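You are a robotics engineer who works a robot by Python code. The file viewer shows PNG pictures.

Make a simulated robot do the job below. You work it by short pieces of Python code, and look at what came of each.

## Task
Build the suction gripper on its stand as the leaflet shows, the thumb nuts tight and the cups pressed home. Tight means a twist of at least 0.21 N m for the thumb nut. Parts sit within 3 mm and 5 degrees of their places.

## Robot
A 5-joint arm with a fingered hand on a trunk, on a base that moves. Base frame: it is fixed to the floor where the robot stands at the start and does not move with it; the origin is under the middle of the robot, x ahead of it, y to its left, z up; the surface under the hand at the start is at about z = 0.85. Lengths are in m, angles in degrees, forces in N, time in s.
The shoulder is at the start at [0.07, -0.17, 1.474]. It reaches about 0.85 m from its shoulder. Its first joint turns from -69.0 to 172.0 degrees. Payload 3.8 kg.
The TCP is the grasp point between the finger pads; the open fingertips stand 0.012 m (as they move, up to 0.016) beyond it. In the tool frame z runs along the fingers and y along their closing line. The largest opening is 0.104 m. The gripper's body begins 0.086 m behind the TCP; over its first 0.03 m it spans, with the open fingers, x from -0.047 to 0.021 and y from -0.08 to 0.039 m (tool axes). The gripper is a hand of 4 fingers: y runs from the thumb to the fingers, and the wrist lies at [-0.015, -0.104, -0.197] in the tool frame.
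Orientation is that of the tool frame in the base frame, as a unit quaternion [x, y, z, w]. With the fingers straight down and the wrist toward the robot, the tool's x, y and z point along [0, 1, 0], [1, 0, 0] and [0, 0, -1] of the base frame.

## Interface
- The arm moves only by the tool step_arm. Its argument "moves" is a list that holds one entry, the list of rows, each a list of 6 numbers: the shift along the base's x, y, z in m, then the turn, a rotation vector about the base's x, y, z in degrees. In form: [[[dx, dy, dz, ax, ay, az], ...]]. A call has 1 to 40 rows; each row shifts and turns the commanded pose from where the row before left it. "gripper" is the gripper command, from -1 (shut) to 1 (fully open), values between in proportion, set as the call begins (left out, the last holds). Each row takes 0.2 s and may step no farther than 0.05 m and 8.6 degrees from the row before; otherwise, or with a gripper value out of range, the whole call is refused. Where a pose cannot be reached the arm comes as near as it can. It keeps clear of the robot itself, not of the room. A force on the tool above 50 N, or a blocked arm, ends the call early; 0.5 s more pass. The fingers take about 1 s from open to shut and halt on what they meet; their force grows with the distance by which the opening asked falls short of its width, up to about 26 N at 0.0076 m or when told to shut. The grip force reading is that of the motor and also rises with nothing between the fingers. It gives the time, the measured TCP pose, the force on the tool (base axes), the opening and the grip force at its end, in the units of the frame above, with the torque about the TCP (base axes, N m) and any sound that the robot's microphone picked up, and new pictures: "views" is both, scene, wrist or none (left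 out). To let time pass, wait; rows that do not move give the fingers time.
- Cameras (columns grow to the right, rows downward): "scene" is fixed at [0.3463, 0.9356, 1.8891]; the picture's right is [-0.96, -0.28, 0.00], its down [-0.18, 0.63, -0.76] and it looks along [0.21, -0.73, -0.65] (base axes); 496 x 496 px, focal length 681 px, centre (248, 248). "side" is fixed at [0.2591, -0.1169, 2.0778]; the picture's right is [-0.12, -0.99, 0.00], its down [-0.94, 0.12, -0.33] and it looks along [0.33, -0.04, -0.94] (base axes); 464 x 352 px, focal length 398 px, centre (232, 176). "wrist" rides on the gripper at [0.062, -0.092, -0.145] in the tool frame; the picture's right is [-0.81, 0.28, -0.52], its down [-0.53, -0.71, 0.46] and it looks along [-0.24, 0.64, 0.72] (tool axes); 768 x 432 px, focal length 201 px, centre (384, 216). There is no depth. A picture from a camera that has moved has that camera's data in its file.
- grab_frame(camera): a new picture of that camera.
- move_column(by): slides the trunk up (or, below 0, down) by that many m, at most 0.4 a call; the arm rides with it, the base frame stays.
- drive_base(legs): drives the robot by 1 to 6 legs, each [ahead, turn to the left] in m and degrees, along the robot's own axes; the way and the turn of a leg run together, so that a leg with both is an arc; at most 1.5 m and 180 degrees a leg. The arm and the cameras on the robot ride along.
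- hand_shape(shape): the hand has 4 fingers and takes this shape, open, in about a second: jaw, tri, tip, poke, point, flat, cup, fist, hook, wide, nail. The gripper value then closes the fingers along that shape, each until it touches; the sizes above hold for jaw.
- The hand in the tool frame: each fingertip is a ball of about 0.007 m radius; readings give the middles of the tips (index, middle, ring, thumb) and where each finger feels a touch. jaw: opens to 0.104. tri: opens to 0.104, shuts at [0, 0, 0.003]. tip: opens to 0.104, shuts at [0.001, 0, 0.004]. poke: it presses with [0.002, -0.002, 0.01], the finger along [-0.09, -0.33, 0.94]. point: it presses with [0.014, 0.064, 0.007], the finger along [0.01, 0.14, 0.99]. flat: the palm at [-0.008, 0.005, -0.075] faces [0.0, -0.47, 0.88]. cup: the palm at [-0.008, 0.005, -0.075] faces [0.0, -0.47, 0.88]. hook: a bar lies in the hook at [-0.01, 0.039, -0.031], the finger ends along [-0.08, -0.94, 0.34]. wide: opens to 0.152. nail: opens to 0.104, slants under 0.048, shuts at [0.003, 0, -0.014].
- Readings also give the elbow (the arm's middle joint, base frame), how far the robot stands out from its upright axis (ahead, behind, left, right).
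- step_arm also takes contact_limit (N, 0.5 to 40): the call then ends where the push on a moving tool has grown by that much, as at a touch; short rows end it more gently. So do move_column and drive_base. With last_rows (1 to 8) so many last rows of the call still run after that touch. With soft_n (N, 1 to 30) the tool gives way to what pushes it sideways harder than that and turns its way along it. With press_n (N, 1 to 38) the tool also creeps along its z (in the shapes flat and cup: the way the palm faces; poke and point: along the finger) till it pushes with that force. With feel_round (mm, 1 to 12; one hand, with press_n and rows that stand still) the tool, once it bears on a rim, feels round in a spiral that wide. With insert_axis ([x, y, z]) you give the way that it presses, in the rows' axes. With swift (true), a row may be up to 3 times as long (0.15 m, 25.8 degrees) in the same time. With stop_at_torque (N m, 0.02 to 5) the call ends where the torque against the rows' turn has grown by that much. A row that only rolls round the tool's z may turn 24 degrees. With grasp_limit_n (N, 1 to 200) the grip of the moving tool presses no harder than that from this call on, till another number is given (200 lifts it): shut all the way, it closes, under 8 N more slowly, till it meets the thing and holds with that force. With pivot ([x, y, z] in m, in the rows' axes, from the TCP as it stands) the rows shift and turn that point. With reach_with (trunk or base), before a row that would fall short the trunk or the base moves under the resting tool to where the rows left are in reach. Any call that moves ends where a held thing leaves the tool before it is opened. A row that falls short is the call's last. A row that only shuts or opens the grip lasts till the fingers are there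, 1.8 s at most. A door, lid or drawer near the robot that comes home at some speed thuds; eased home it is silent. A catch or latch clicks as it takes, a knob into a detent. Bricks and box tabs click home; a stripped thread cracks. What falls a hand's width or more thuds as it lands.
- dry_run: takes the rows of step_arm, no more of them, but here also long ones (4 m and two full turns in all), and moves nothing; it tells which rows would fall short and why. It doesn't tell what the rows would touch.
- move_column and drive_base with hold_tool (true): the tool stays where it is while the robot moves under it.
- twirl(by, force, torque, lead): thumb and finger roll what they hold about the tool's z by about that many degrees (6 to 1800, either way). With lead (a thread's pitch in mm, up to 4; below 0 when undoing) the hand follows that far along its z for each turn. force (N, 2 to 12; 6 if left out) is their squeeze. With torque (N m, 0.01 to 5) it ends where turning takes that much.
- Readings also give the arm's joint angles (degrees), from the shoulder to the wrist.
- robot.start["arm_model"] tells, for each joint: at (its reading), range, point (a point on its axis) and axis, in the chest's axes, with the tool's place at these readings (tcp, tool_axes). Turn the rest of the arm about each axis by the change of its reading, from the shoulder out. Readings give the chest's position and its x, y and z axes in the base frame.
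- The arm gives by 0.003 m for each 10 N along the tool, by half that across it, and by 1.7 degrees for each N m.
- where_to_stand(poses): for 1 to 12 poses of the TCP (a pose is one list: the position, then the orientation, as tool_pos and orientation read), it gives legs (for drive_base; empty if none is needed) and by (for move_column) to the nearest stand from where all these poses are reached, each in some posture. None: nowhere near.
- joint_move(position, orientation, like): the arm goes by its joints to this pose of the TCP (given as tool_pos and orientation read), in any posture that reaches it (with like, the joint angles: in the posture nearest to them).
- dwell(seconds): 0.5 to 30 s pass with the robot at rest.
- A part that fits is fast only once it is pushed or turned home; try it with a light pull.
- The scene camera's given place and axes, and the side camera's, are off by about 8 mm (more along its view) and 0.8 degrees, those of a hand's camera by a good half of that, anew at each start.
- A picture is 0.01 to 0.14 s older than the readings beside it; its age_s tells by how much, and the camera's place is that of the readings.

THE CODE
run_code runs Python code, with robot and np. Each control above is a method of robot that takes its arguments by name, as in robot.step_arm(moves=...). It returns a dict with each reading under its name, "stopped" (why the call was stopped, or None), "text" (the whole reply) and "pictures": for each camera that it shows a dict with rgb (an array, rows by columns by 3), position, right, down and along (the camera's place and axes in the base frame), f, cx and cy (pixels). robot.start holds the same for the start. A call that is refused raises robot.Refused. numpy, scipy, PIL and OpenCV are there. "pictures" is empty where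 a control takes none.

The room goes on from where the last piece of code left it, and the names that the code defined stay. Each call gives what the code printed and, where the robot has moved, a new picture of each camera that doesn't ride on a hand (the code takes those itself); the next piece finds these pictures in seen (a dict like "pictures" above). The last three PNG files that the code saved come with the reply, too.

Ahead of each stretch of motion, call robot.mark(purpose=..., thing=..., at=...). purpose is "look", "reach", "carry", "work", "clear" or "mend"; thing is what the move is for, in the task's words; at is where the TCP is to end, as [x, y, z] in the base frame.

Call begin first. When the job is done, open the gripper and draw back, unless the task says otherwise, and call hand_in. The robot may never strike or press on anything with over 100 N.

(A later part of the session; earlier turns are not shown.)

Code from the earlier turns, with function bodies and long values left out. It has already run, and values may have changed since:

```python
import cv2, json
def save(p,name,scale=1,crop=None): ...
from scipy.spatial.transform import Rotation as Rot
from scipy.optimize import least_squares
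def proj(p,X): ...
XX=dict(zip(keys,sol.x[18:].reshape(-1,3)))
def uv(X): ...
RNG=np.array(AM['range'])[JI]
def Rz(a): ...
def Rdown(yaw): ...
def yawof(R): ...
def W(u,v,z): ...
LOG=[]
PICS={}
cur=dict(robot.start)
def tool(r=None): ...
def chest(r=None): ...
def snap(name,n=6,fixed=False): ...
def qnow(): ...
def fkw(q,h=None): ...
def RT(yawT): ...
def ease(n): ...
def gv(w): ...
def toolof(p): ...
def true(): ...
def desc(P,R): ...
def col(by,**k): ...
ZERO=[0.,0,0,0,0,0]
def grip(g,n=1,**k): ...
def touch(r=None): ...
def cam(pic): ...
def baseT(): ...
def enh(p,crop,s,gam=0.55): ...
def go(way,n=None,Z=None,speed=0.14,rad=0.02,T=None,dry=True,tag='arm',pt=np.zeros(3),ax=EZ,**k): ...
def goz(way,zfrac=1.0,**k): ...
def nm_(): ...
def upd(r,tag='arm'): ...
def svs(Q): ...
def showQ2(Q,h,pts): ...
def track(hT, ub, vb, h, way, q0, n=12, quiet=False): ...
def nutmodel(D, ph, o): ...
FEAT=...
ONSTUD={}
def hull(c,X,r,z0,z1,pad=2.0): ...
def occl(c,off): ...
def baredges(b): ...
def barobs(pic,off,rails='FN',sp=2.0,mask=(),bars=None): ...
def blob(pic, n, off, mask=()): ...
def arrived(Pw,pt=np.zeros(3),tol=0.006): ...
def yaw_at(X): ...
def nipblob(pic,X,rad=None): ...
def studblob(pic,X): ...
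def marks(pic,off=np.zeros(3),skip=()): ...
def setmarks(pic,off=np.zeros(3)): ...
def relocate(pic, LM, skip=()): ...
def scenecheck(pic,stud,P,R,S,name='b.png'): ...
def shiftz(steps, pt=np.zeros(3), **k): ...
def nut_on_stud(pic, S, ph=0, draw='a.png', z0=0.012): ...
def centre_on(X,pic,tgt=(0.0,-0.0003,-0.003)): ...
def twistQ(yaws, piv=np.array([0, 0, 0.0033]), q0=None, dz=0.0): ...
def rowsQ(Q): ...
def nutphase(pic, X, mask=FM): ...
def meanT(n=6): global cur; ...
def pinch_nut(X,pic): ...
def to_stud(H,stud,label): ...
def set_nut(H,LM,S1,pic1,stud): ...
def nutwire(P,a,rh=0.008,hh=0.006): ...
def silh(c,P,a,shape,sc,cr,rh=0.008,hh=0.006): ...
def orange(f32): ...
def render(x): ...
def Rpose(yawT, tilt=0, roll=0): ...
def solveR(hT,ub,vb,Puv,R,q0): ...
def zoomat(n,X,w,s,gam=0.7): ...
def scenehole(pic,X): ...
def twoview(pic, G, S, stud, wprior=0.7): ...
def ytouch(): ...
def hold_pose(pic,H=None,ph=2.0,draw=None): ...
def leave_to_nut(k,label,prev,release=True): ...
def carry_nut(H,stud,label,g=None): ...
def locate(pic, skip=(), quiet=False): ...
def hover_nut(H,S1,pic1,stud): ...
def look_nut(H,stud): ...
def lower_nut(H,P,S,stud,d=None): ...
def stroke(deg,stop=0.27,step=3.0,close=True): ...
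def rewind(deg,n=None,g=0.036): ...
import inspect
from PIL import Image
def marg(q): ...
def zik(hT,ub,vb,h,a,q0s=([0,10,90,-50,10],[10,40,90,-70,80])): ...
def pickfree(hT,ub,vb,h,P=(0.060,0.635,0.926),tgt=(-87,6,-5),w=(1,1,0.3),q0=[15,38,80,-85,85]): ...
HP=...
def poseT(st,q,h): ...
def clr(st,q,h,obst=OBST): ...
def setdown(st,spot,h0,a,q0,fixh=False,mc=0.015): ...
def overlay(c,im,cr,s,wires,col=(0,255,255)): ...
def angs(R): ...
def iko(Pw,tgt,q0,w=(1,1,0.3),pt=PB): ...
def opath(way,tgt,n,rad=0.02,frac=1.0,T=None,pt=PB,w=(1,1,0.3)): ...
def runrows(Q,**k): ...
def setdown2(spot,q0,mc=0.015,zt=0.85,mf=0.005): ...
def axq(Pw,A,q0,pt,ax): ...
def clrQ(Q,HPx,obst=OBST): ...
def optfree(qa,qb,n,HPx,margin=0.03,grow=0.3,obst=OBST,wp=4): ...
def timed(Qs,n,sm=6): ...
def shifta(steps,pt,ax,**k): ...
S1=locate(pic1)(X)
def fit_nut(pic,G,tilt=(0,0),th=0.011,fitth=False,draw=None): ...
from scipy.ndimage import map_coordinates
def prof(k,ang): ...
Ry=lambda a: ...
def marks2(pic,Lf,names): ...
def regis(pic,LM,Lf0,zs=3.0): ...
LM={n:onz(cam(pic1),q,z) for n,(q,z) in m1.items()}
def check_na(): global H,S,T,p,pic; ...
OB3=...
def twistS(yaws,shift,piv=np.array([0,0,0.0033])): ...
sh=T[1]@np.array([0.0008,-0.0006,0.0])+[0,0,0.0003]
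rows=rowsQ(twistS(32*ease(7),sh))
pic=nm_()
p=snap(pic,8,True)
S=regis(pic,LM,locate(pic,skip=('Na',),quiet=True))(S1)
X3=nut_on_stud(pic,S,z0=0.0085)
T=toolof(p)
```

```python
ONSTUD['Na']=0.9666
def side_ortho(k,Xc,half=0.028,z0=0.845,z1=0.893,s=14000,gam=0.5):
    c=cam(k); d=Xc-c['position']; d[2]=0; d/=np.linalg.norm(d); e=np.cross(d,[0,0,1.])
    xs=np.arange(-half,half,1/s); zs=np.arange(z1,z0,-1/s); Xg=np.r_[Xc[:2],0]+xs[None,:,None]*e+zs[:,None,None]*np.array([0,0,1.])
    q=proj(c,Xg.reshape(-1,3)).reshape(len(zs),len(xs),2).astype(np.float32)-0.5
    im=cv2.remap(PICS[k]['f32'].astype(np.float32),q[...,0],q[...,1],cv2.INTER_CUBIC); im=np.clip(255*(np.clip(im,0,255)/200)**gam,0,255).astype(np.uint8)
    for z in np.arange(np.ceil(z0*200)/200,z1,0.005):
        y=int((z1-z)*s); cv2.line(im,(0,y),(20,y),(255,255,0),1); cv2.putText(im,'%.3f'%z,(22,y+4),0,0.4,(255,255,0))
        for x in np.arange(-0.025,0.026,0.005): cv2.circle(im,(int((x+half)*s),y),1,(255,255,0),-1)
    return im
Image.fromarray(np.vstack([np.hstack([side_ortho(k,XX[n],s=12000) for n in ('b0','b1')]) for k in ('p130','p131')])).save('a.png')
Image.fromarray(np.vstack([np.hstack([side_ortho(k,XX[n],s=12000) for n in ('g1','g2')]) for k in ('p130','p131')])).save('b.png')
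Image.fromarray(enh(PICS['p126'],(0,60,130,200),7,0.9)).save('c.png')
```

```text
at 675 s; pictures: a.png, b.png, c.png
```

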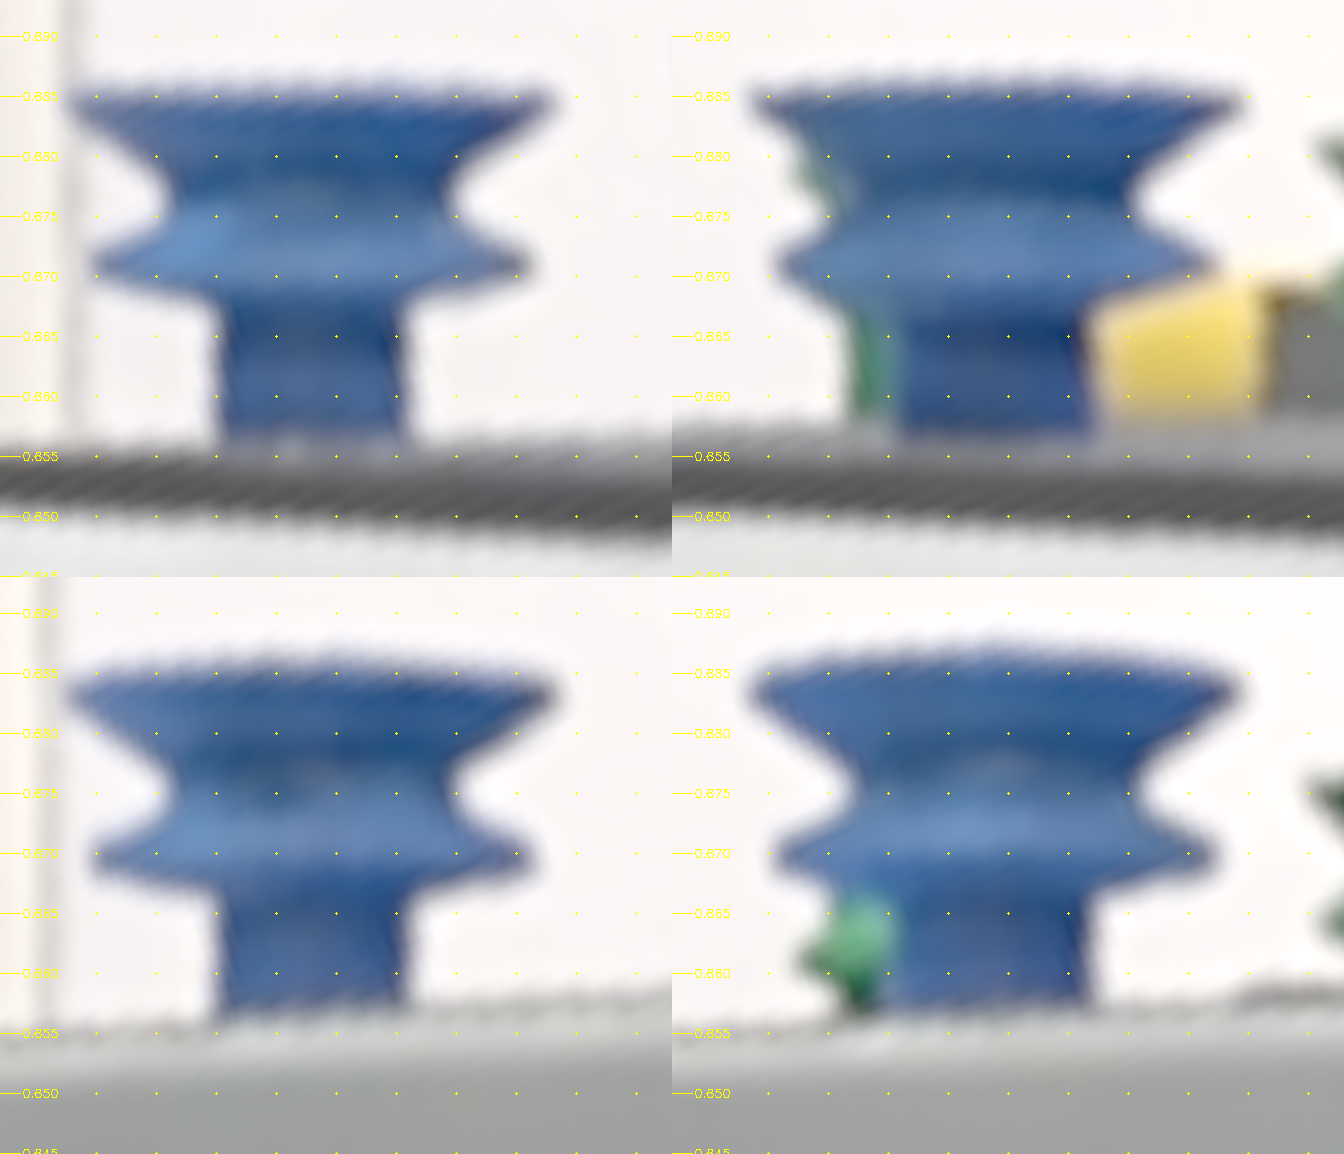

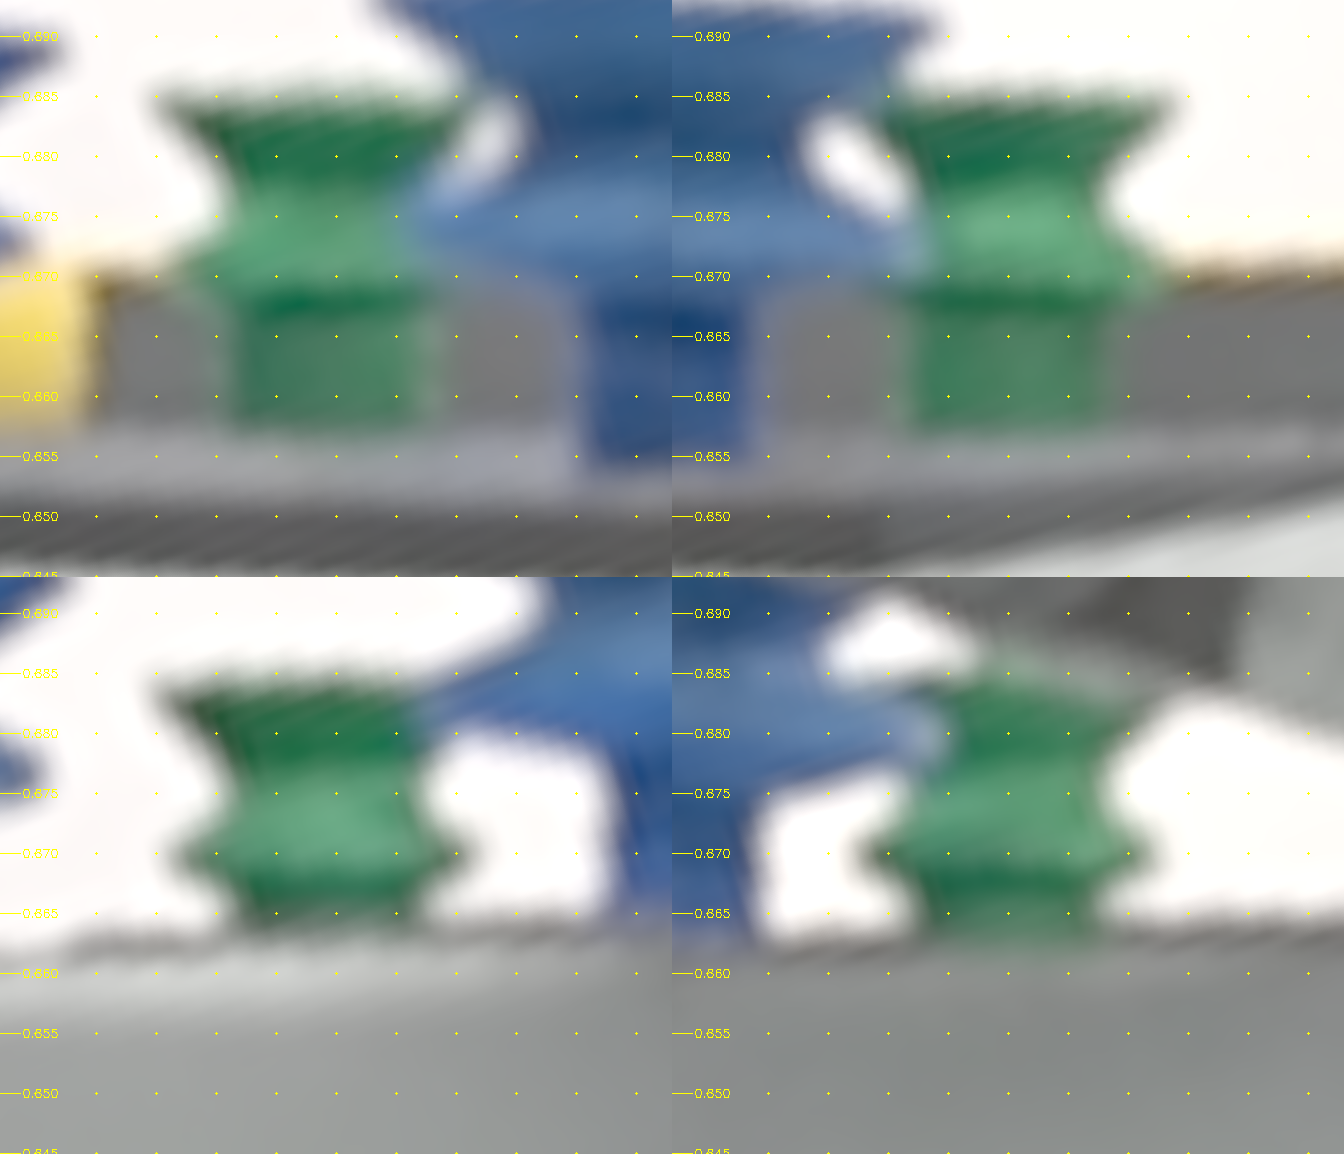

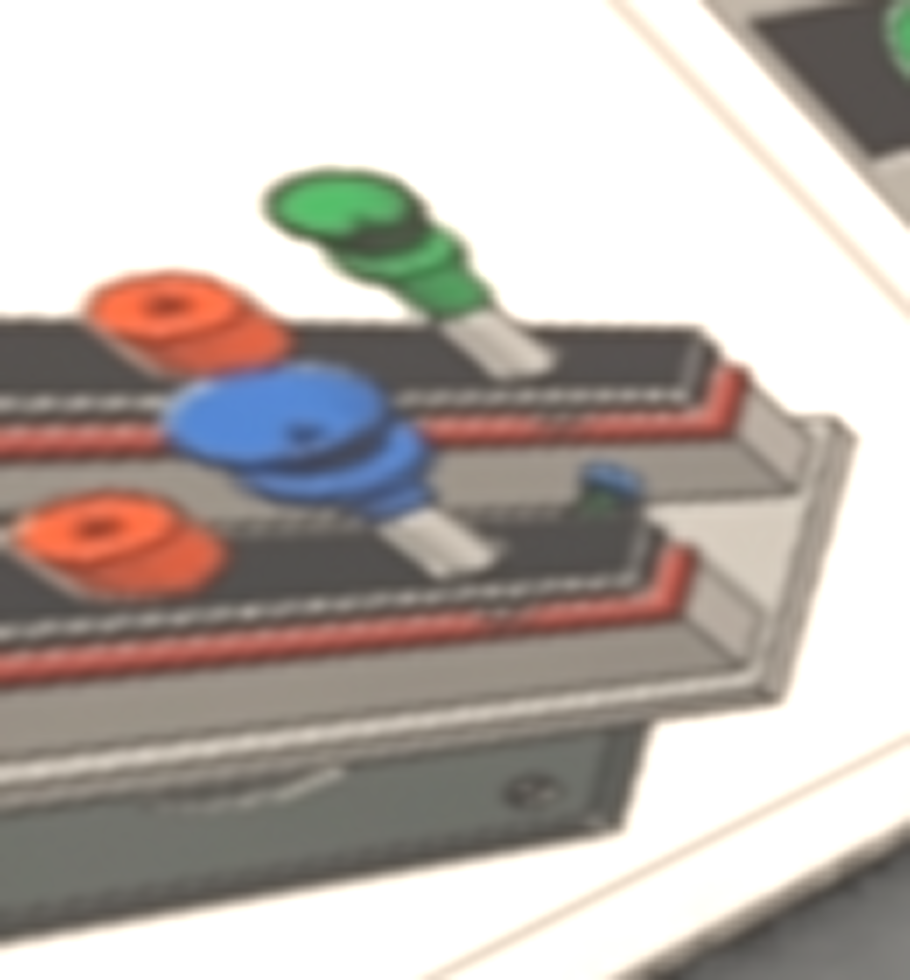

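```python
c_=uv(chest()[0]); ST=(baseT()[1],c_[0],c_[1]); hh=c_[2]
for h in (hh,1.46):
    print('h',h)
    for n in ('N2','N1','F2'):
        print(n); a=FEAT[n]
        track(*ST,h,[(0.30,0.55,1.04),(0.2,a[1],1.04),(a[0]+0.06,a[1],1.045),(a[0]+0.02,a[1],1.045),(a[0],a[1],1.04),(a[0],a[1],1.01),(a[0],a[1],0.99)],[0,20,110,-90,40])
    print('cups'); track(*ST,h,[(0.378,0.511,0.875),(0.45,0.511,0.875),(0.521,0.511,0.875),(0.521,0.511,0.93),(0.521,0.583,0.875),(0.521,0.583,0.93)],[0,10,100,-60,20])
```

```text
h 1.4202
N2
   [0.3  0.55 1.04] [  2.  22. 123. -95.  39.] yaw -26 margin 20 err 0.0 sv 2.5
   [0.2   0.572 1.04 ] [   8.   32.  111. -100.   62.] yaw -53 margin 15 err 0.0 sv 2.6
   [0.065 0.572 1.045] [  21.   40.   84. -111.   92.] yaw -101 margin 4 err 0.0 sv 2.4
   [0.025 0.572 1.045] [  26.   42.   72. -110.   96.] yaw -111 margin 5 err 0.0 sv 2.2
   [0.005 0.572 1.04 ] [  28.   42.   67. -107.   97.] yaw -113 margin 8 err 0.0 sv 2.0
   [0.005 0.572 1.01 ] [  25.   41.   65. -101.   95.] yaw -109 margin 14 err 0.0 sv 2.0
   [0.005 0.572 0.99 ] [ 23.  41.  65. -96.  93.] yaw -105 margin 19 err 0.0 sv 1.9
N1
   [0.3  0.55 1.04] [  2.  22. 123. -95.  39.] yaw -26 margin 20 err 0.0 sv 2.5
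   [0.2   0.572 1.04 ] [   8.   32.  111. -100.   62.] yaw -53 margin 15 err 0.0 sv 2.6
   [0.18  0.572 1.045] [   9.   34.  109. -103.   67.] yaw -60 margin 12 err 0.0 sv 2.6
   [0.14  0.572 1.045] [  12.   37.  102. -107.   76.] yaw -74 margin 8 err 0.0 sv 2.6
   [0.12  0.572 1.04 ] [  13.   38.   98. -107.   81.] yaw -81 margin 8 err 0.0 sv 2.5
   [0.12  0.572 1.01 ] [  10.   37.   96. -100.   79.] yaw -76 margin 15 err 0.0 sv 2.5
   [0.12  0.572 0.99 ] [  8.  36.  94. -95.  77.] yaw -72 margin 20 err 0.0 sv 2.5
F2
   [0.3  0.55 1.04] [  2.  22. 123. -95.  39.] yaw -26 margin 20 err 0.0 sv 2.5
   [0.2   0.662 1.04 ] [ 21.  28.  92. -88.  47.] yaw -43 margin 27 err 0.0 sv 2.5
   [0.066 0.662 1.045] [ 28.  37.  72. -87.  62.] yaw -69 margin 28 err 0.0 sv 2.0
   [0.026 0.662 1.045] [ 32.  39.  64. -84.  64.] yaw -74 margin 31 err 0.0 sv 1.8
   [0.006 0.662 1.04 ] [ 34.  40.  59. -81.  63.] yaw -75 margin 34 err 0.0 sv 1.7
   [0.006 0.662 1.01 ] [ 32.  39.  55. -75.  62.] yaw -72 margin 40 err 0.0 sv 1.6
   [0.006 0.662 0.99 ] [ 32.  38.  52. -71.  61.] yaw -70 margin 44 err 0.0 sv 1.5
cups
   [0.378 0.511 0.875] [-10.   8. 104. -57.  13.] yaw -1 margin 31 err 0.0 sv 2.7
   [0.45  0.511 0.875] [ -8.  -2. 103. -57.  -3.] yaw 10 margin 21 err 0.0 sv 2.8
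   [0.521 0.511 0.875] [ -6. -11.  99. -58. -18.] yaw 21 margin 12 err 0.0 sv 2.8
   [0.521 0.511 0.93 ] [ -5. -12. 109. -69. -20.] yaw 23 margin 11 err 0.0 sv 2.8
   [0.521 0.583 0.875] [  6.  -8.  86. -56. -13.] yaw 19 margin 15 err 0.0 sv 2.7
   [0.521 0.583 0.93 ] [  7.  -9.  97. -67. -15.] yaw 21 margin 14 err 0.0 sv 3.0
h 1.46
N2
   [0.3  0.55 1.04] [ -1.  21. 118. -86.  37.] yaw -23 margin 26 err 0.0 sv 2.6
   [0.2   0.572 1.04 ] [  4.  31. 107. -90.  60.] yaw -48 margin 25 err 0.0 sv 2.6
   [0.065 0.572 1.045] [  16.   39.   82. -102.   89.] yaw -94 margin 13 err 0.0 sv 2.3
   [0.025 0.572 1.045] [  22.   40.   71. -102.   94.] yaw -105 margin 13 err 0.0 sv 2.1
   [0.005 0.572 1.04 ] [ 24.  41.  65. -99.  94.] yaw -107 margin 16 err 0.0 sv 1.9
   [0.005 0.572 1.01 ] [ 21.  40.  64. -91.  91.] yaw -100 margin 24 err 0.0 sv 1.9
   [0.005 0.572 0.99 ] [ 19.  40.  63. -86.  89.] yaw -95 margin 29 err 0.0 sv 1.8
N1
   [0.3  0.55 1.04] [ -1.  21. 118. -86.  37.] yaw -23 margin 26 err 0.0 sv 2.6
   [0.2   0.572 1.04 ] [  4.  31. 107. -91.  60.] yaw -48 margin 24 err 0.0 sv 2.6
   [0.18  0.572 1.045] [  5.  33. 105. -93.  65.] yaw -55 margin 22 err 0.0 sv 2.6
   [0.14  0.572 1.045] [  8.  36.  99. -97.  74.] yaw -68 margin 18 err 0.0 sv 2.5
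   [0.12  0.572 1.04 ] [  9.  37.  95. -97.  78.] yaw -74 margin 18 err 0.0 sv 2.5
   [0.12  0.572 1.01 ] [  6.  36.  92. -89.  75.] yaw -68 margin 26 err 0.0 sv 2.4
   [0.12  0.572 0.99 ] [  5.  35.  90. -83.  72.] yaw -64 margin 32 err 0.0 sv 2.4
F2
   [0.3  0.55 1.04] [ -1.  21. 118. -86.  37.] yaw -23 margin 26 err 0.0 sv 2.6
   [0.2   0.662 1.04 ] [ 19.  27.  88. -80.  45.] yaw -40 margin 35 err 0.0 sv 2.4
   [0.066 0.662 1.045] [ 26.  36.  68. -80.  61.] yaw -65 margin 35 err 0.0 sv 1.9
   [0.026 0.662 1.045] [ 30.  38.  59. -76.  62.] yaw -70 margin 39 err 0.0 sv 1.7
   [0.006 0.662 1.04 ] [ 32.  39.  54. -73.  62.] yaw -71 margin 42 err 0.0 sv 1.5
   [0.006 0.662 1.01 ] [ 32.  38.  49. -66.  60.] yaw -68 margin 47 err 0.0 sv 1.4
   [0.006 0.662 0.99 ] [ 32.  37.  45. -61.  58.] yaw -65 margin 43 err 0.0 sv 1.2
cups
   [0.378 0.511 0.875] [-10.   7.  95. -49.  12.] yaw -0 margin 30 err 0.0 sv 2.7
   [0.45  0.511 0.875] [ -8.  -2.  94. -49.  -3.] yaw 10 margin 21 err 0.0 sv 2.7
   [0.521 0.511 0.875] [ -5. -10.  90. -49. -16.] yaw 20 margin 13 err 0.0 sv 2.7
   [0.521 0.511 0.93 ] [ -6. -11. 102. -61. -18.] yaw 22 margin 12 err 0.0 sv 2.8
   [0.521 0.583 0.875] [  7.  -7.  77. -48. -12.] yaw 18 margin 16 err 0.0 sv 2.4
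   [0.521 0.583 0.93 ] [  6.  -8.  89. -59. -14.] yaw 20 margin 15 err 0.0 sv 2.8
at 675 s; pictures: none, as the robot has not moved
```

```python
robot.mark(purpose='clear',thing='thumb nut',at=list(map(float,W(0.176,0.572,1.002))))
grip(gv(0.040),2); col(0.04)
hh=chest()[0][2]
def reach_cup(n,width,first=()):
    X=XX[n].copy(); X[2]=0.884; robot.mark(purpose='reach',thing=('blue' if n[0]=='b' else 'green')+' cup',at=list(map(float,X-[0,0,0.006])))
    a=uv(X); hov=X+[0,0,0.030]
    go(list(first)+[W(a[0]-0.02,a[1]+0.005,0.97),hov],speed=0.17,rad=0.03,gripper=gv(width)); arrived(hov,tol=0.008)
    pic=nm_(); p=snap(pic,10,True); print(pic,desc(*toolof(p)),cur['fingertips']); return pic
pic=reach_cup('b2',0.058,[W(0.19,0.555,1.025),W(0.28,0.53,1.02)])
p=PICS[pic]; im,cr=zoomat(pic,XX['b2'],50,10); Image.fromarray(im).save('a.png'); save(p,'c.png',1.5)
```

```text
grip t=676.5 uvz [0.1764 0.5725 0.9622] yawT -45.87 tilt -2.13 0.18 F [0.0, -0.7, 0.2] w 0.0391 ff 0.0 q [  2.6  31.8  99.2 -81.7  57. ] chest 1.4205 
   >> mean force: [-0.31, -0.72, 0.04]
   tips [[0.0, 0.0277, 0.0036], [-0.0078, -0.0038, -0.0478], [-0.0245, -0.0077, -0.0564], [-0.0001, -0.0275, 0.0033]] {}
col t=677.7 uvz [0.1768 0.5724 1.0026] yawT -45.87 tilt -2.13 0.18 F [0.5, -0.6, -0.8] w 0.0391 ff 0.0 q [  2.7  31.8  99.4 -82.   56.9] chest 1.4590 
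arm t=680.0 uvz [0.3775 0.5119 0.9153] yawT -1.27 tilt 0.03 0.16 F [-0.5, -0.9, -0.8] w 0.0585 ff 0.1 q [-10.    7.8 103.8 -57.1  12.8] chest 1.4591 
p144 uvz [0.3791 0.5111 0.9141] yawT -1.35 tilt 0.07 0.28 [[-0.0001, 0.0368, 0.0035], [-0.0087, -0.0039, -0.0468], [-0.0245, -0.0077, -0.0564], [0.0006, -0.037, 0.003]]
at 680 s; pictures: scene, side, a.png, c.png
```

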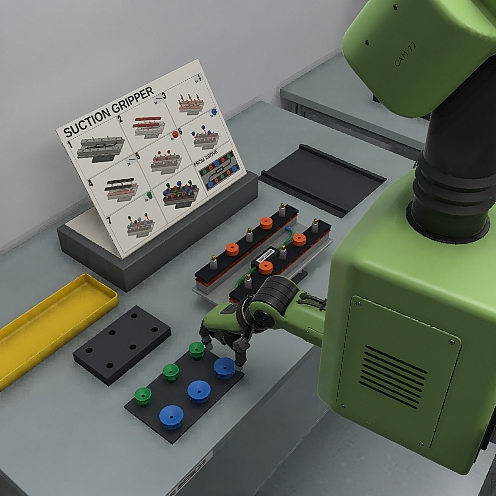

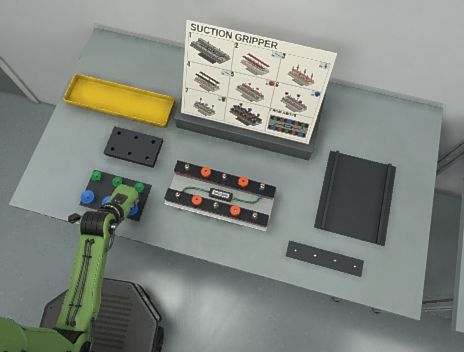

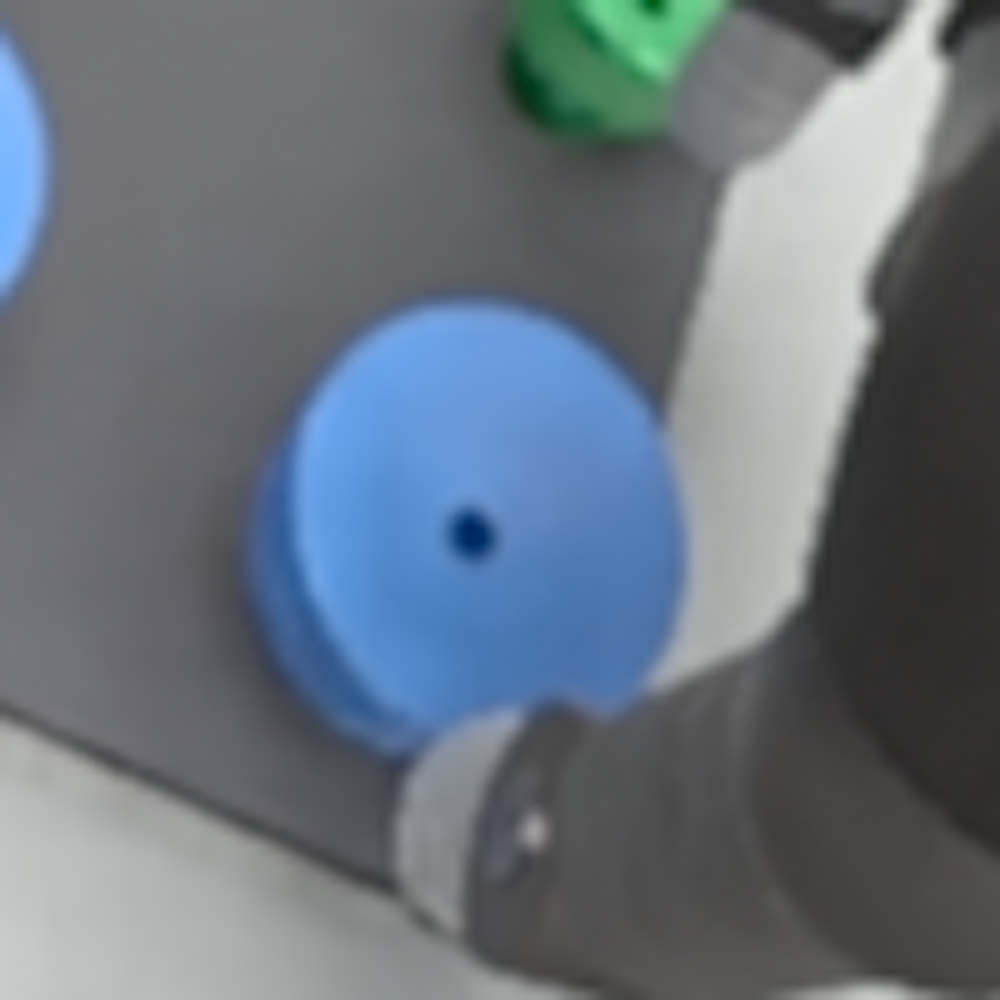

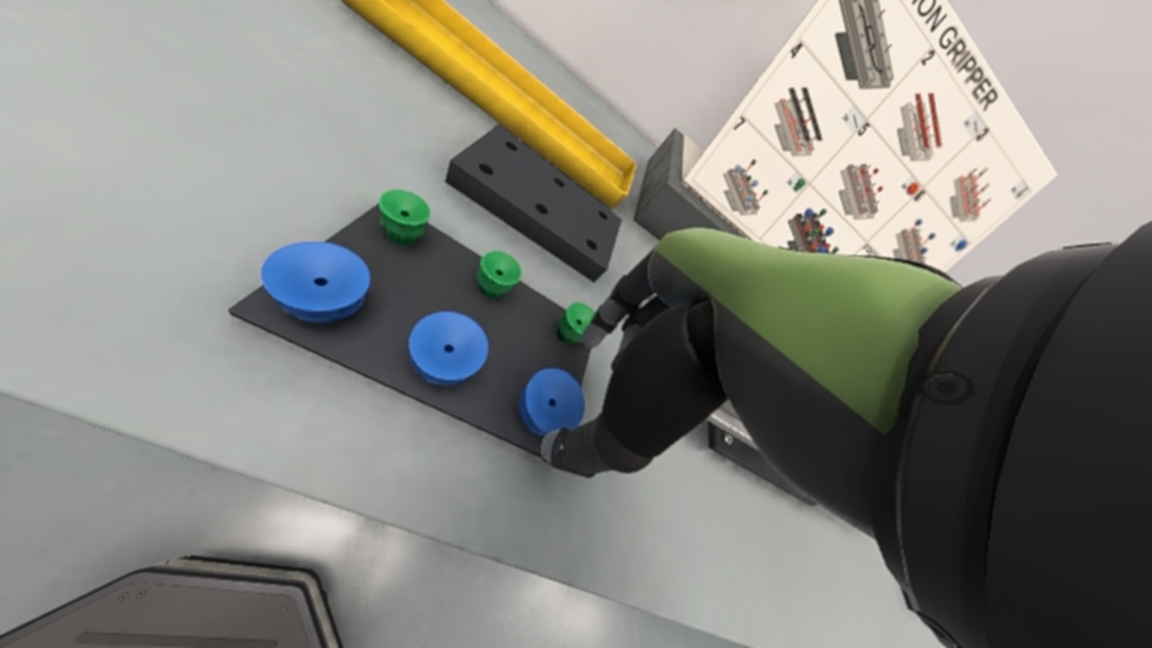

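```python
CUP={'b':dict(R=0.0218,Rf=0.019,dh=0.0055,df=0.014),'g':dict(R=0.0157,Rf=0.013,dh=0.0055,df=0.014)}; CH=0.028
def fit_cup(pic,P0,kind,Rn=None,tilt=0.0,skip=((225,320),),zsd=0.01,freeshape=False,draw=None,ysd=None,quiet=False,win=2.5):
    # P0: centre of the lip (base frame); Rn: frame whose z runs from lip to neck and whose x,y are the tool's
    p=PICS[pic]; c=cam(pic); Pt,Rt=toolof(p); im=p['f32']; K=CUP[kind]
    if Rn is None: Rn=Rdown(yawof(Rt))
    o=Rn.T@(c['position']-P0); a0=np.degrees(np.arctan2(o[1],o[0])); ok=lambda a:np.array([x for x in a%360 if not any(lo<=x<=hi for lo,hi in skip)])
    al=np.radians(ok(np.arange(0,360,5.))); af=np.radians(ok(a0+np.arange(-15,66,5.))); ah=np.radians(np.arange(0,360,20.))
    def model(x):
        R=Rn@Rot.from_rotvec(np.radians([x[3],x[4],0])).as_matrix(); P=P0+Rn@x[:3]/1000
        ring=lambda r,d,a:P+np.c_[r*np.cos(a),r*np.sin(a),np.full(len(a),d)]@R.T
        return [ring(x[5]/1000,0,al),ring(x[6]/1000,K['df'],af),ring(x[8]/1000,x[7]/1000,ah)],[P,P+R[:,2]*K['df'],P+R[:,2]*x[7]/1000],P,R
    x=np.array([0,0,0,0,0,K['R']*1000,K['Rf']*1000,K['dh']*1000,2.6]); x0=x.copy(); s_=np.linspace(-1,1,41)
    for it in range(5):
        obs=[]; Xs,Cs,_,_=model(x)
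        for k,(X,C) in enumerate(zip(Xs,Cs)):
            q=proj(c,X); tn=np.gradient(q,axis=0); n=q-proj(c,C)[0]; n/=np.linalg.norm(n,axis=1)[:,None]; s=s_*(win if it<2 else 1.6)
            pp=q[:,None]+n[:,None]*s[None,:,None]-0.5; g=np.stack([map_coordinates(im[...,i],[pp[...,1],pp[...,0]],order=3) for i in range(3)],-1)
            dg=np.gradient(g,axis=1)
            if k==2: dg=dg.sum(-1)
            else: dg=np.linalg.norm(dg*[0.9,1.2,0.7],axis=-1)
            w=np.clip(dg-0.65*dg.max(1,keepdims=True),0,None)+1e-9; e=(w*s).sum(1)/w.sum(1); obs.append((q+n*e[:,None],n))
        def f(x):
            r=[((proj(c,X)-o_)*n).sum(1)*wt for X,(o_,n),wt in zip(model(x)[0],obs,(1,0.6,1.5))]
            pr=[x[2]/(zsd*1000)*0.5,x[3]/max(tilt,1e-3)*0.5,x[4]/max(tilt,1e-3)*0.5,*((x[5:8]-x0[5:8])*(0.01 if freeshape else 10)),(x[8]-2.6)*0.5]
            if ysd: pr.append(((Rt.T@(model(x)[2]+model(x)[3][:,2]*0.009-Pt))[1]-ysd[0])/ysd[1]*0.5)
            return np.concatenate(r+[pr])
        so=least_squares(f,x,loss='soft_l1',f_scale=0.25); x=so.x
    Xs,Cs,P,R=model(x)
    if not quiet: print('  cup',pic,'uvz',uv(P),'in tool',(Rt.T@(P-Pt)*1000).round(2),'axis in tool %.1f %.1f'%tuple(np.degrees((Rt.T@R[:,2])[:2])),'shape',x[5:].round(2),'res %.2f'%np.median(np.abs(so.fun)))
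    if draw:
        q=proj(c,P)[0]; cr=(int(q[0])-36,int(q[1])-30,int(q[0])+28,int(q[1])+34); I_=enh(p,cr,14,0.8)
        for (o_,n),X in zip(obs,Xs):
            for a in o_: cv2.circle(I_,tuple(((a-cr[:2])*14).astype(int)),2,(255,255,0),-1)
            for a in proj(c,X): cv2.circle(I_,tuple(((a-cr[:2])*14).astype(int)),2,(255,0,0),-1)
        Image.fromarray(I_).save(draw)
    return P,R
for k in (pic,'p133'):
  for n in ('b0','b1','b2','g0','g1','g2'):
    if (k,n) in ((pic,'g2'),('p133','b0')): continue
    X=XX[n].copy(); X[2]=0.884; print(n,end='')
    fit_cup(k,X,n[0],freeshape=True,zsd=1e-5,skip=((225,320),) if (k,n)==(pic,'b2') else (),draw={'b2':'a.png','g1':'b.png'}.get(n) if k==pic else None,win=3)
```

```text
b0  cup p144 uvz [0.5222 0.5101 0.884 ] in tool [143.08  -4.51  30.22] axis in tool -0.1 -0.3 shape [21.18 19.65  6.23  2.52] res 0.14
b1  cup p144 uvz [0.4501 0.5103 0.884 ] in tool [70.98 -2.57 30.15] axis in tool -0.1 -0.3 shape [21.31 16.67  6.37  2.47] res 0.07
b2  cup p144 uvz [0.378  0.5106 0.884 ] in tool [-1.1  -0.55 30.07] axis in tool -0.1 -0.3 shape [21.19 15.45  6.45  2.39] res 0.13
g0  cup p144 uvz [0.5224 0.582  0.884 ] in tool [144.99  67.4   30.58] axis in tool -0.1 -0.3 shape [14.94 13.35  5.94  2.42] res 0.17
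g1  cup p144 uvz [0.4503 0.5821 0.884 ] in tool [72.91 69.18 30.5 ] axis in tool -0.1 -0.3 shape [14.96 14.32  5.89  2.32] res 0.13
b1  cup p133 uvz [0.4504 0.5103 0.884 ] in tool [167.03 -26.99  14.14] axis in tool -0.1 -0.1 shape [21.28 20.11  6.49  2.71] res 0.13
b2  cup p133 uvz [0.3779 0.5103 0.884 ] in tool [97.9  -5.05 14.07] axis in tool -0.1 -0.1 shape [21.35 16.    6.43  2.56] res 0.07
g0  cup p133 uvz [0.523  0.5826 0.884 ] in tool [258.07  20.09  14.33] axis in tool -0.1 -0.1 shape [15.07 15.48  6.34  2.73] res 0.19
g1  cup p133 uvz [0.4505 0.5825 0.884 ] in tool [188.86  41.85  14.27] axis in tool -0.1 -0.1 shape [15.08 14.77  6.22  2.59] res 0.16
g2  cup p133 uvz [0.378  0.5823 0.884 ] in tool [119.75  63.58  14.2 ] axis in tool -0.1 -0.1 shape [14.98 13.46  5.96  2.38] res 0.18
at 680 s; pictures: a.png, b.png
```

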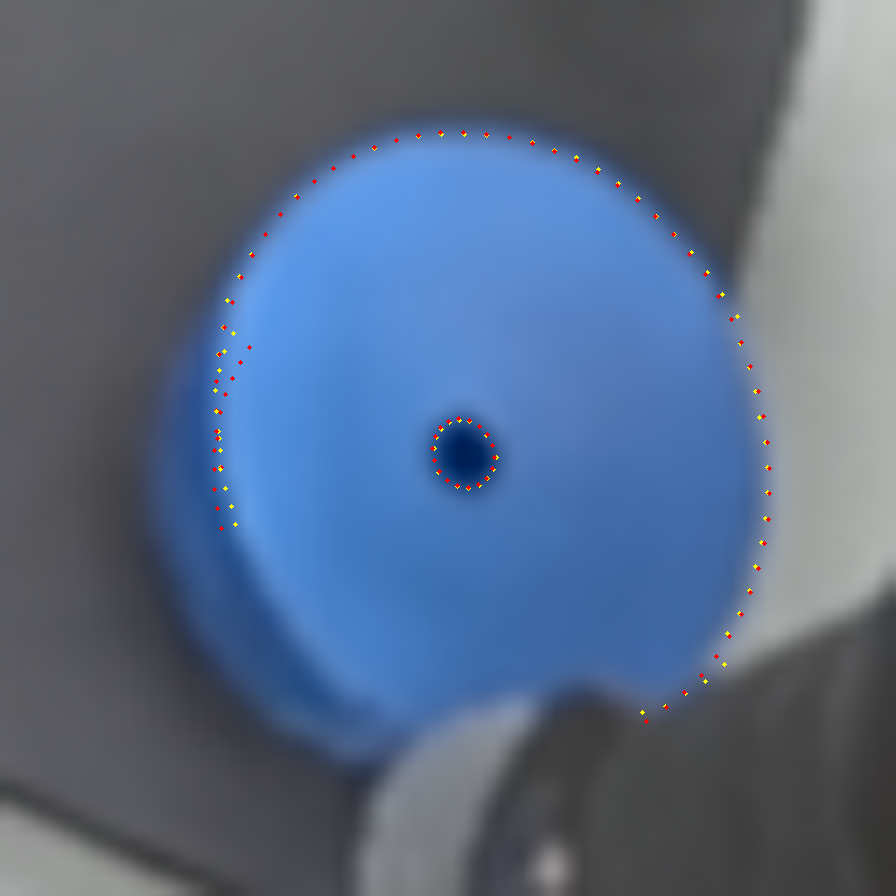

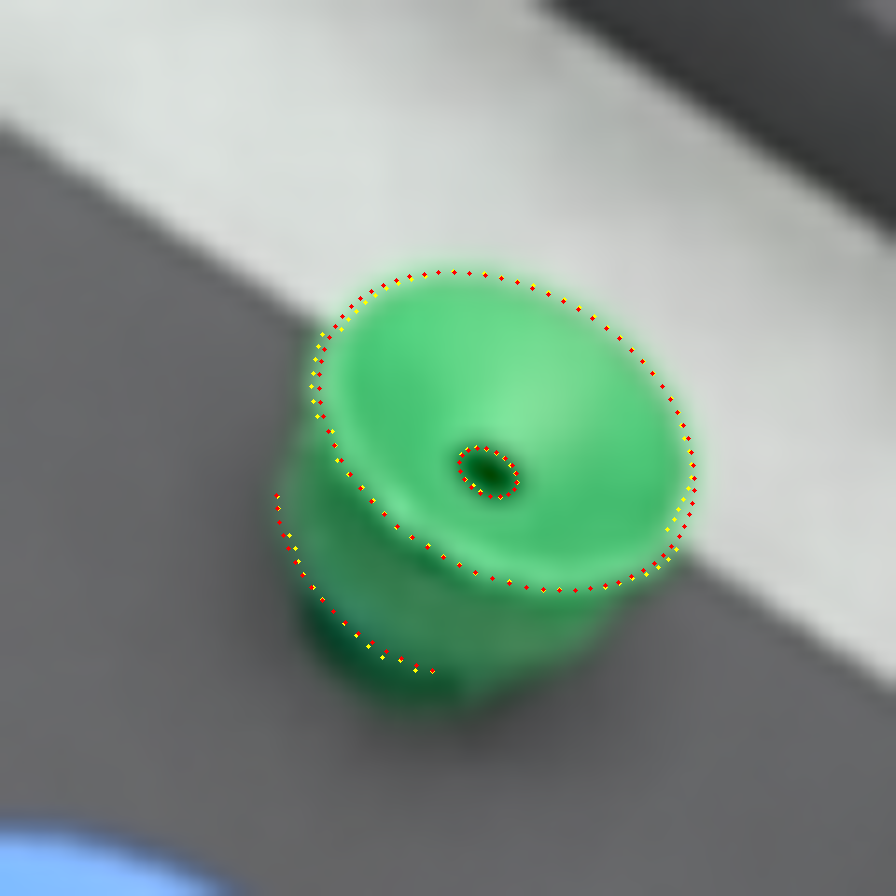

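```python
CUP['b'].update(R=0.02125,dh=0.0064); CUP['g'].update(R=0.015,dh=0.006)
src=inspect.getsource(fit_cup).replace("zip(model(x)[0],obs,(1,0.6,1.5))","zip(model(x)[0],obs,(1,0.0,1.5))"); exec(src)
X=XX['b2'].copy(); X[2]=0.884; P,R=fit_cup(pic,X,'b',zsd=1e-5)
goz([P+[0,0,0.016],P],zfrac=0.5,n=4,T=toolof(PICS[pic]),pt=np.array([0.0003,-0.0002,-0.0058]),rad=0.008); touch()
pic=nm_(); p=snap(pic,8); P,R=fit_cup(pic,P,'b',zsd=0.001,skip=((235,305),(70,110)),draw='a.png')
```

```text
cup p144 uvz [0.378  0.5106 0.884 ] in tool [-1.1  -0.6  30.07] axis in tool -0.1 -0.3 shape [21.24 19.    6.4   2.39] res 0.07
arm t=681.2 uvz [0.3772 0.5125 0.8786] yawT -0.86 tilt -0.13 -0.22 F [-0.9, -0.1, -0.2] w 0.0585 ff 0.1 q [ -9.2   7.2  95.8 -50.3  11.8] chest 1.4591 
   touch None {}
  cup p145 uvz [0.3775 0.5105 0.8834] in tool [-0.69  0.32 -6.16] axis in tool -0.0 0.2 shape [21.25 19.    6.39  2.56] res 0.11
at 681 s; pictures: scene, side, a.png
```

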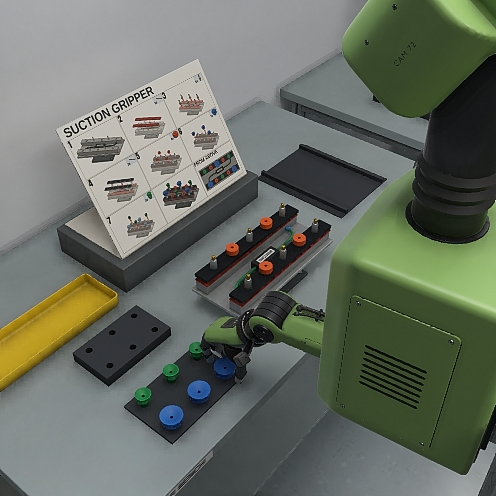

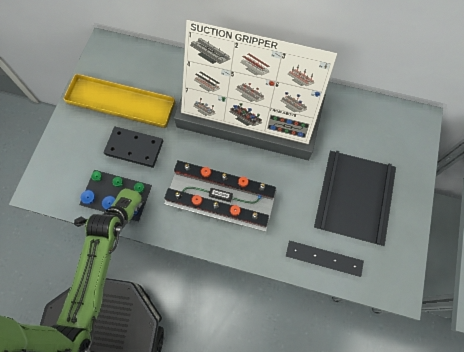

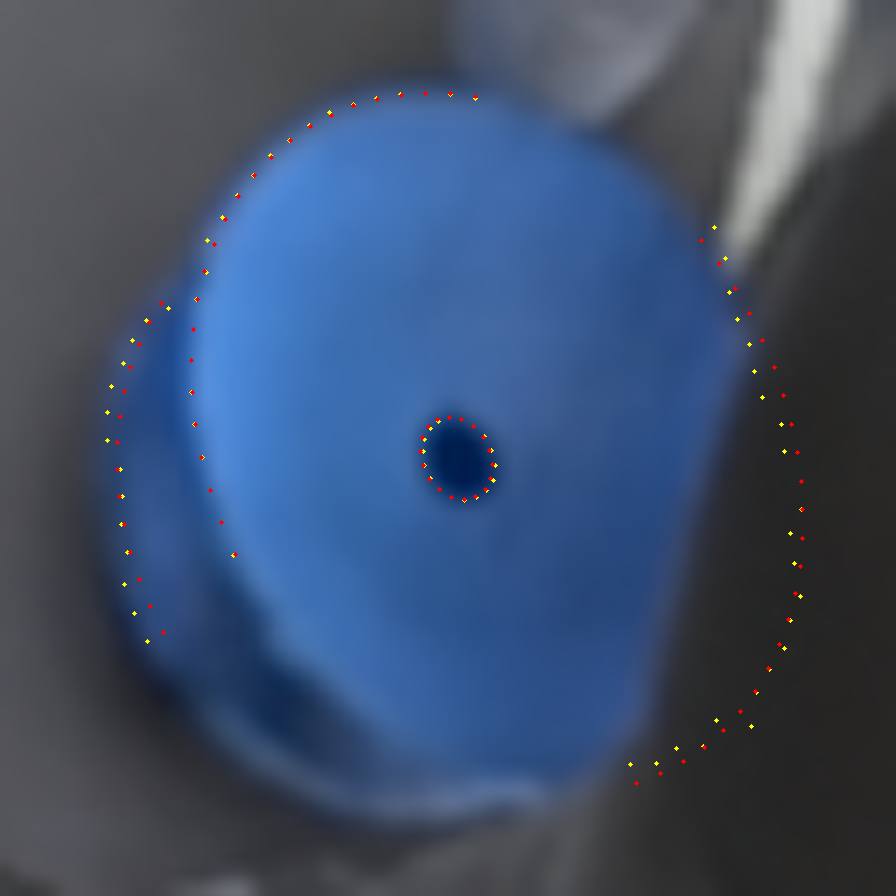

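```python
SK=((125,312),(66,112))
grip(-1,3,grasp_limit_n=10); touch()
pic=nm_(); p=snap(pic,8); P,R=fit_cup(pic,P,'b',zsd=0.001,tilt=3,skip=SK,draw='a.png')
```

```text
grip t=683.3 uvz [0.377  0.5115 0.8783] yawT -0.86 tilt -0.13 -0.22 F [0.0, -0.1, 0.5] w 0.0337 ff 10.1 q [ -9.3   7.3  95.9 -50.4  11.9] chest 1.4591 
   >> mean force: [0.28, 0.2, 0.2]
   tips [[-0.0002, 0.0221, 0.0041], [-0.008, -0.0034, -0.0553], [-0.0252, -0.0065, -0.0633], [-0.0004, -0.0258, 0.003]] {'touch': [[0.0014, 0.0184, 0.0029], None, None, [0.0003, -0.0212, 0.0017]]}
   touch [[0.0014, 0.0184, 0.0029], None, None, [0.0003, -0.0212, 0.0017]] {}
  cup p146 uvz [0.378  0.5096 0.8855] in tool [ 0.17 -0.2  -7.99] axis in tool 0.2 -0.4 shape [21.26 19.    6.4   2.53] res 0.05
at 683 s; pictures: scene, side, a.png
```

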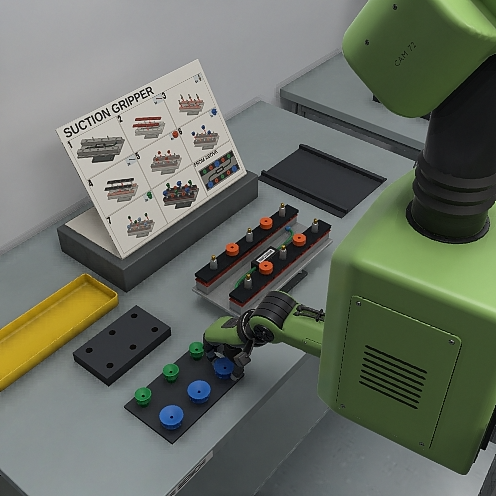

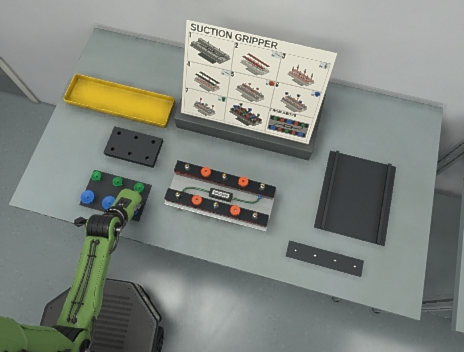

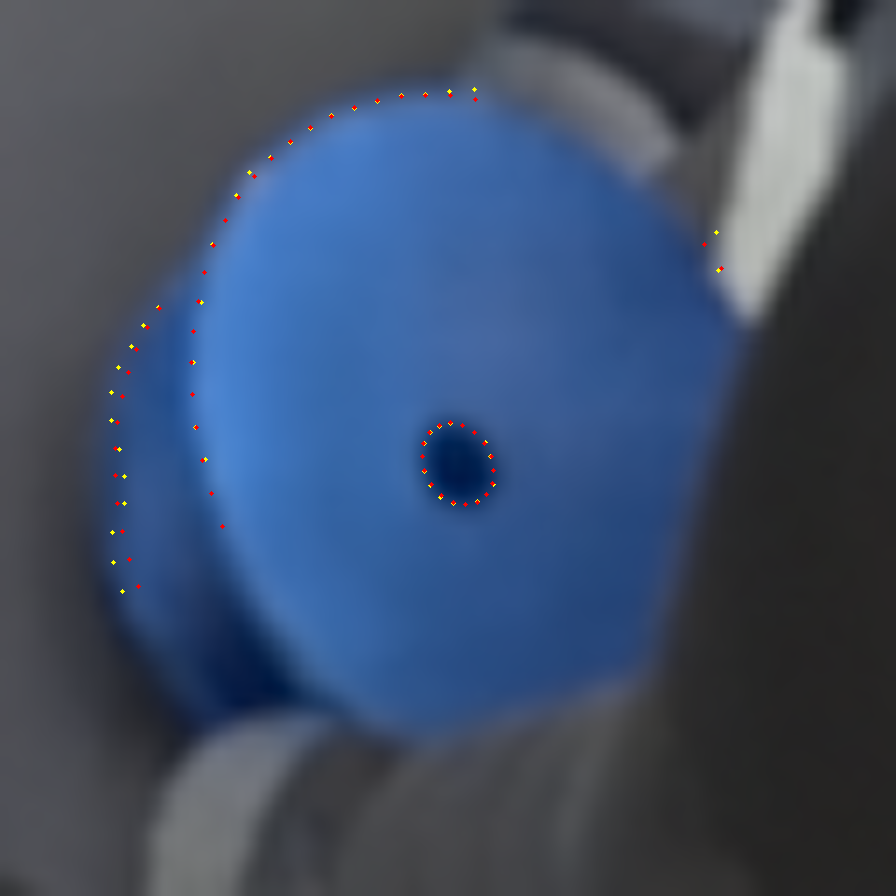

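```python
YS=[]
def ysamp():
    t=cur.get('touch'); f=cur['fingertips']
    if t and t[0] and t[3]: YS.append(((t[0][1]+t[3][1])/2,(f[0][1]+f[3][1])/2))
    a=np.mean(YS,0); return a[0]*0.6+a[1]*0.4+0.0005
ysamp()
def carry_cup(G,nip,label,zt=1.03,via=()):
    X=W(*FEAT[nip]); robot.mark(purpose='carry',thing=label,at=list(map(float,X+[0,0,0.011])))
    yw=zik(*ST,hh,FEAT[nip]+[0,0,0.04])[1]; top=X-RT(yw)[:,0]*0.018+[0,0,0.045]; T=true(); t0=T[0]+T[1]@G; a=uv(t0); b=uv(top)
    way=[t0+[0,0,0.045],W(max(0.30,a[0]-0.09),a[1]+(b[1]-a[1])*0.25,zt+0.006),*via,W(b[0]+0.03,b[1]-(b[1]-a[1])*0.06,zt+0.008),top]
    go(way,speed=0.17,rad=0.025,pt=G,T=T); touch(); arrived(top,G); print('  y by touch %.2f'%(ysamp()*1000))
G=np.array([0.0002,-0.0003,-0.008])
carry_cup(G,'N2','blue cup')
pic1=nm_(); p=snap(pic1,12,True); T=toolof(p); print(pic1,desc(*T),YS)
P,R=fit_cup(pic1,T[0]+T[1]@G,'b',Rn=T[1],zsd=0.001,tilt=3,skip=SK,draw='a.png'); save(p,'c.png',1.5)
```

```text
arm t=688.8 uvz [0.0082 0.5558 1.0191] yawT -110.62 tilt -0.06 0.15 F [-0.2, -0.3, -0.9] w 0.0333 ff 10.0 q [ 21.9  40.2  64.7 -98.8  98.5] chest 1.4591 
   touch [[0.0012, 0.0181, 0.0024], None, None, [-0.0008, -0.021, 0.0019]] {}
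  y by touch -1.09
p147 uvz [0.0087 0.5556 1.0183] yawT -110.62 tilt 0.08 0.34 [(-0.0014000000000000002, -0.0018499999999999992), (-0.00145, -0.0018499999999999992)]
  cup p147 uvz [0.0081 0.5544 1.0234] in tool [-0.86  1.09 -5.19] axis in tool -2.1 4.3 shape [21.24 19.    6.4   2.37] res 0.13
at 689 s; pictures: scene, side, a.png, c.png
```

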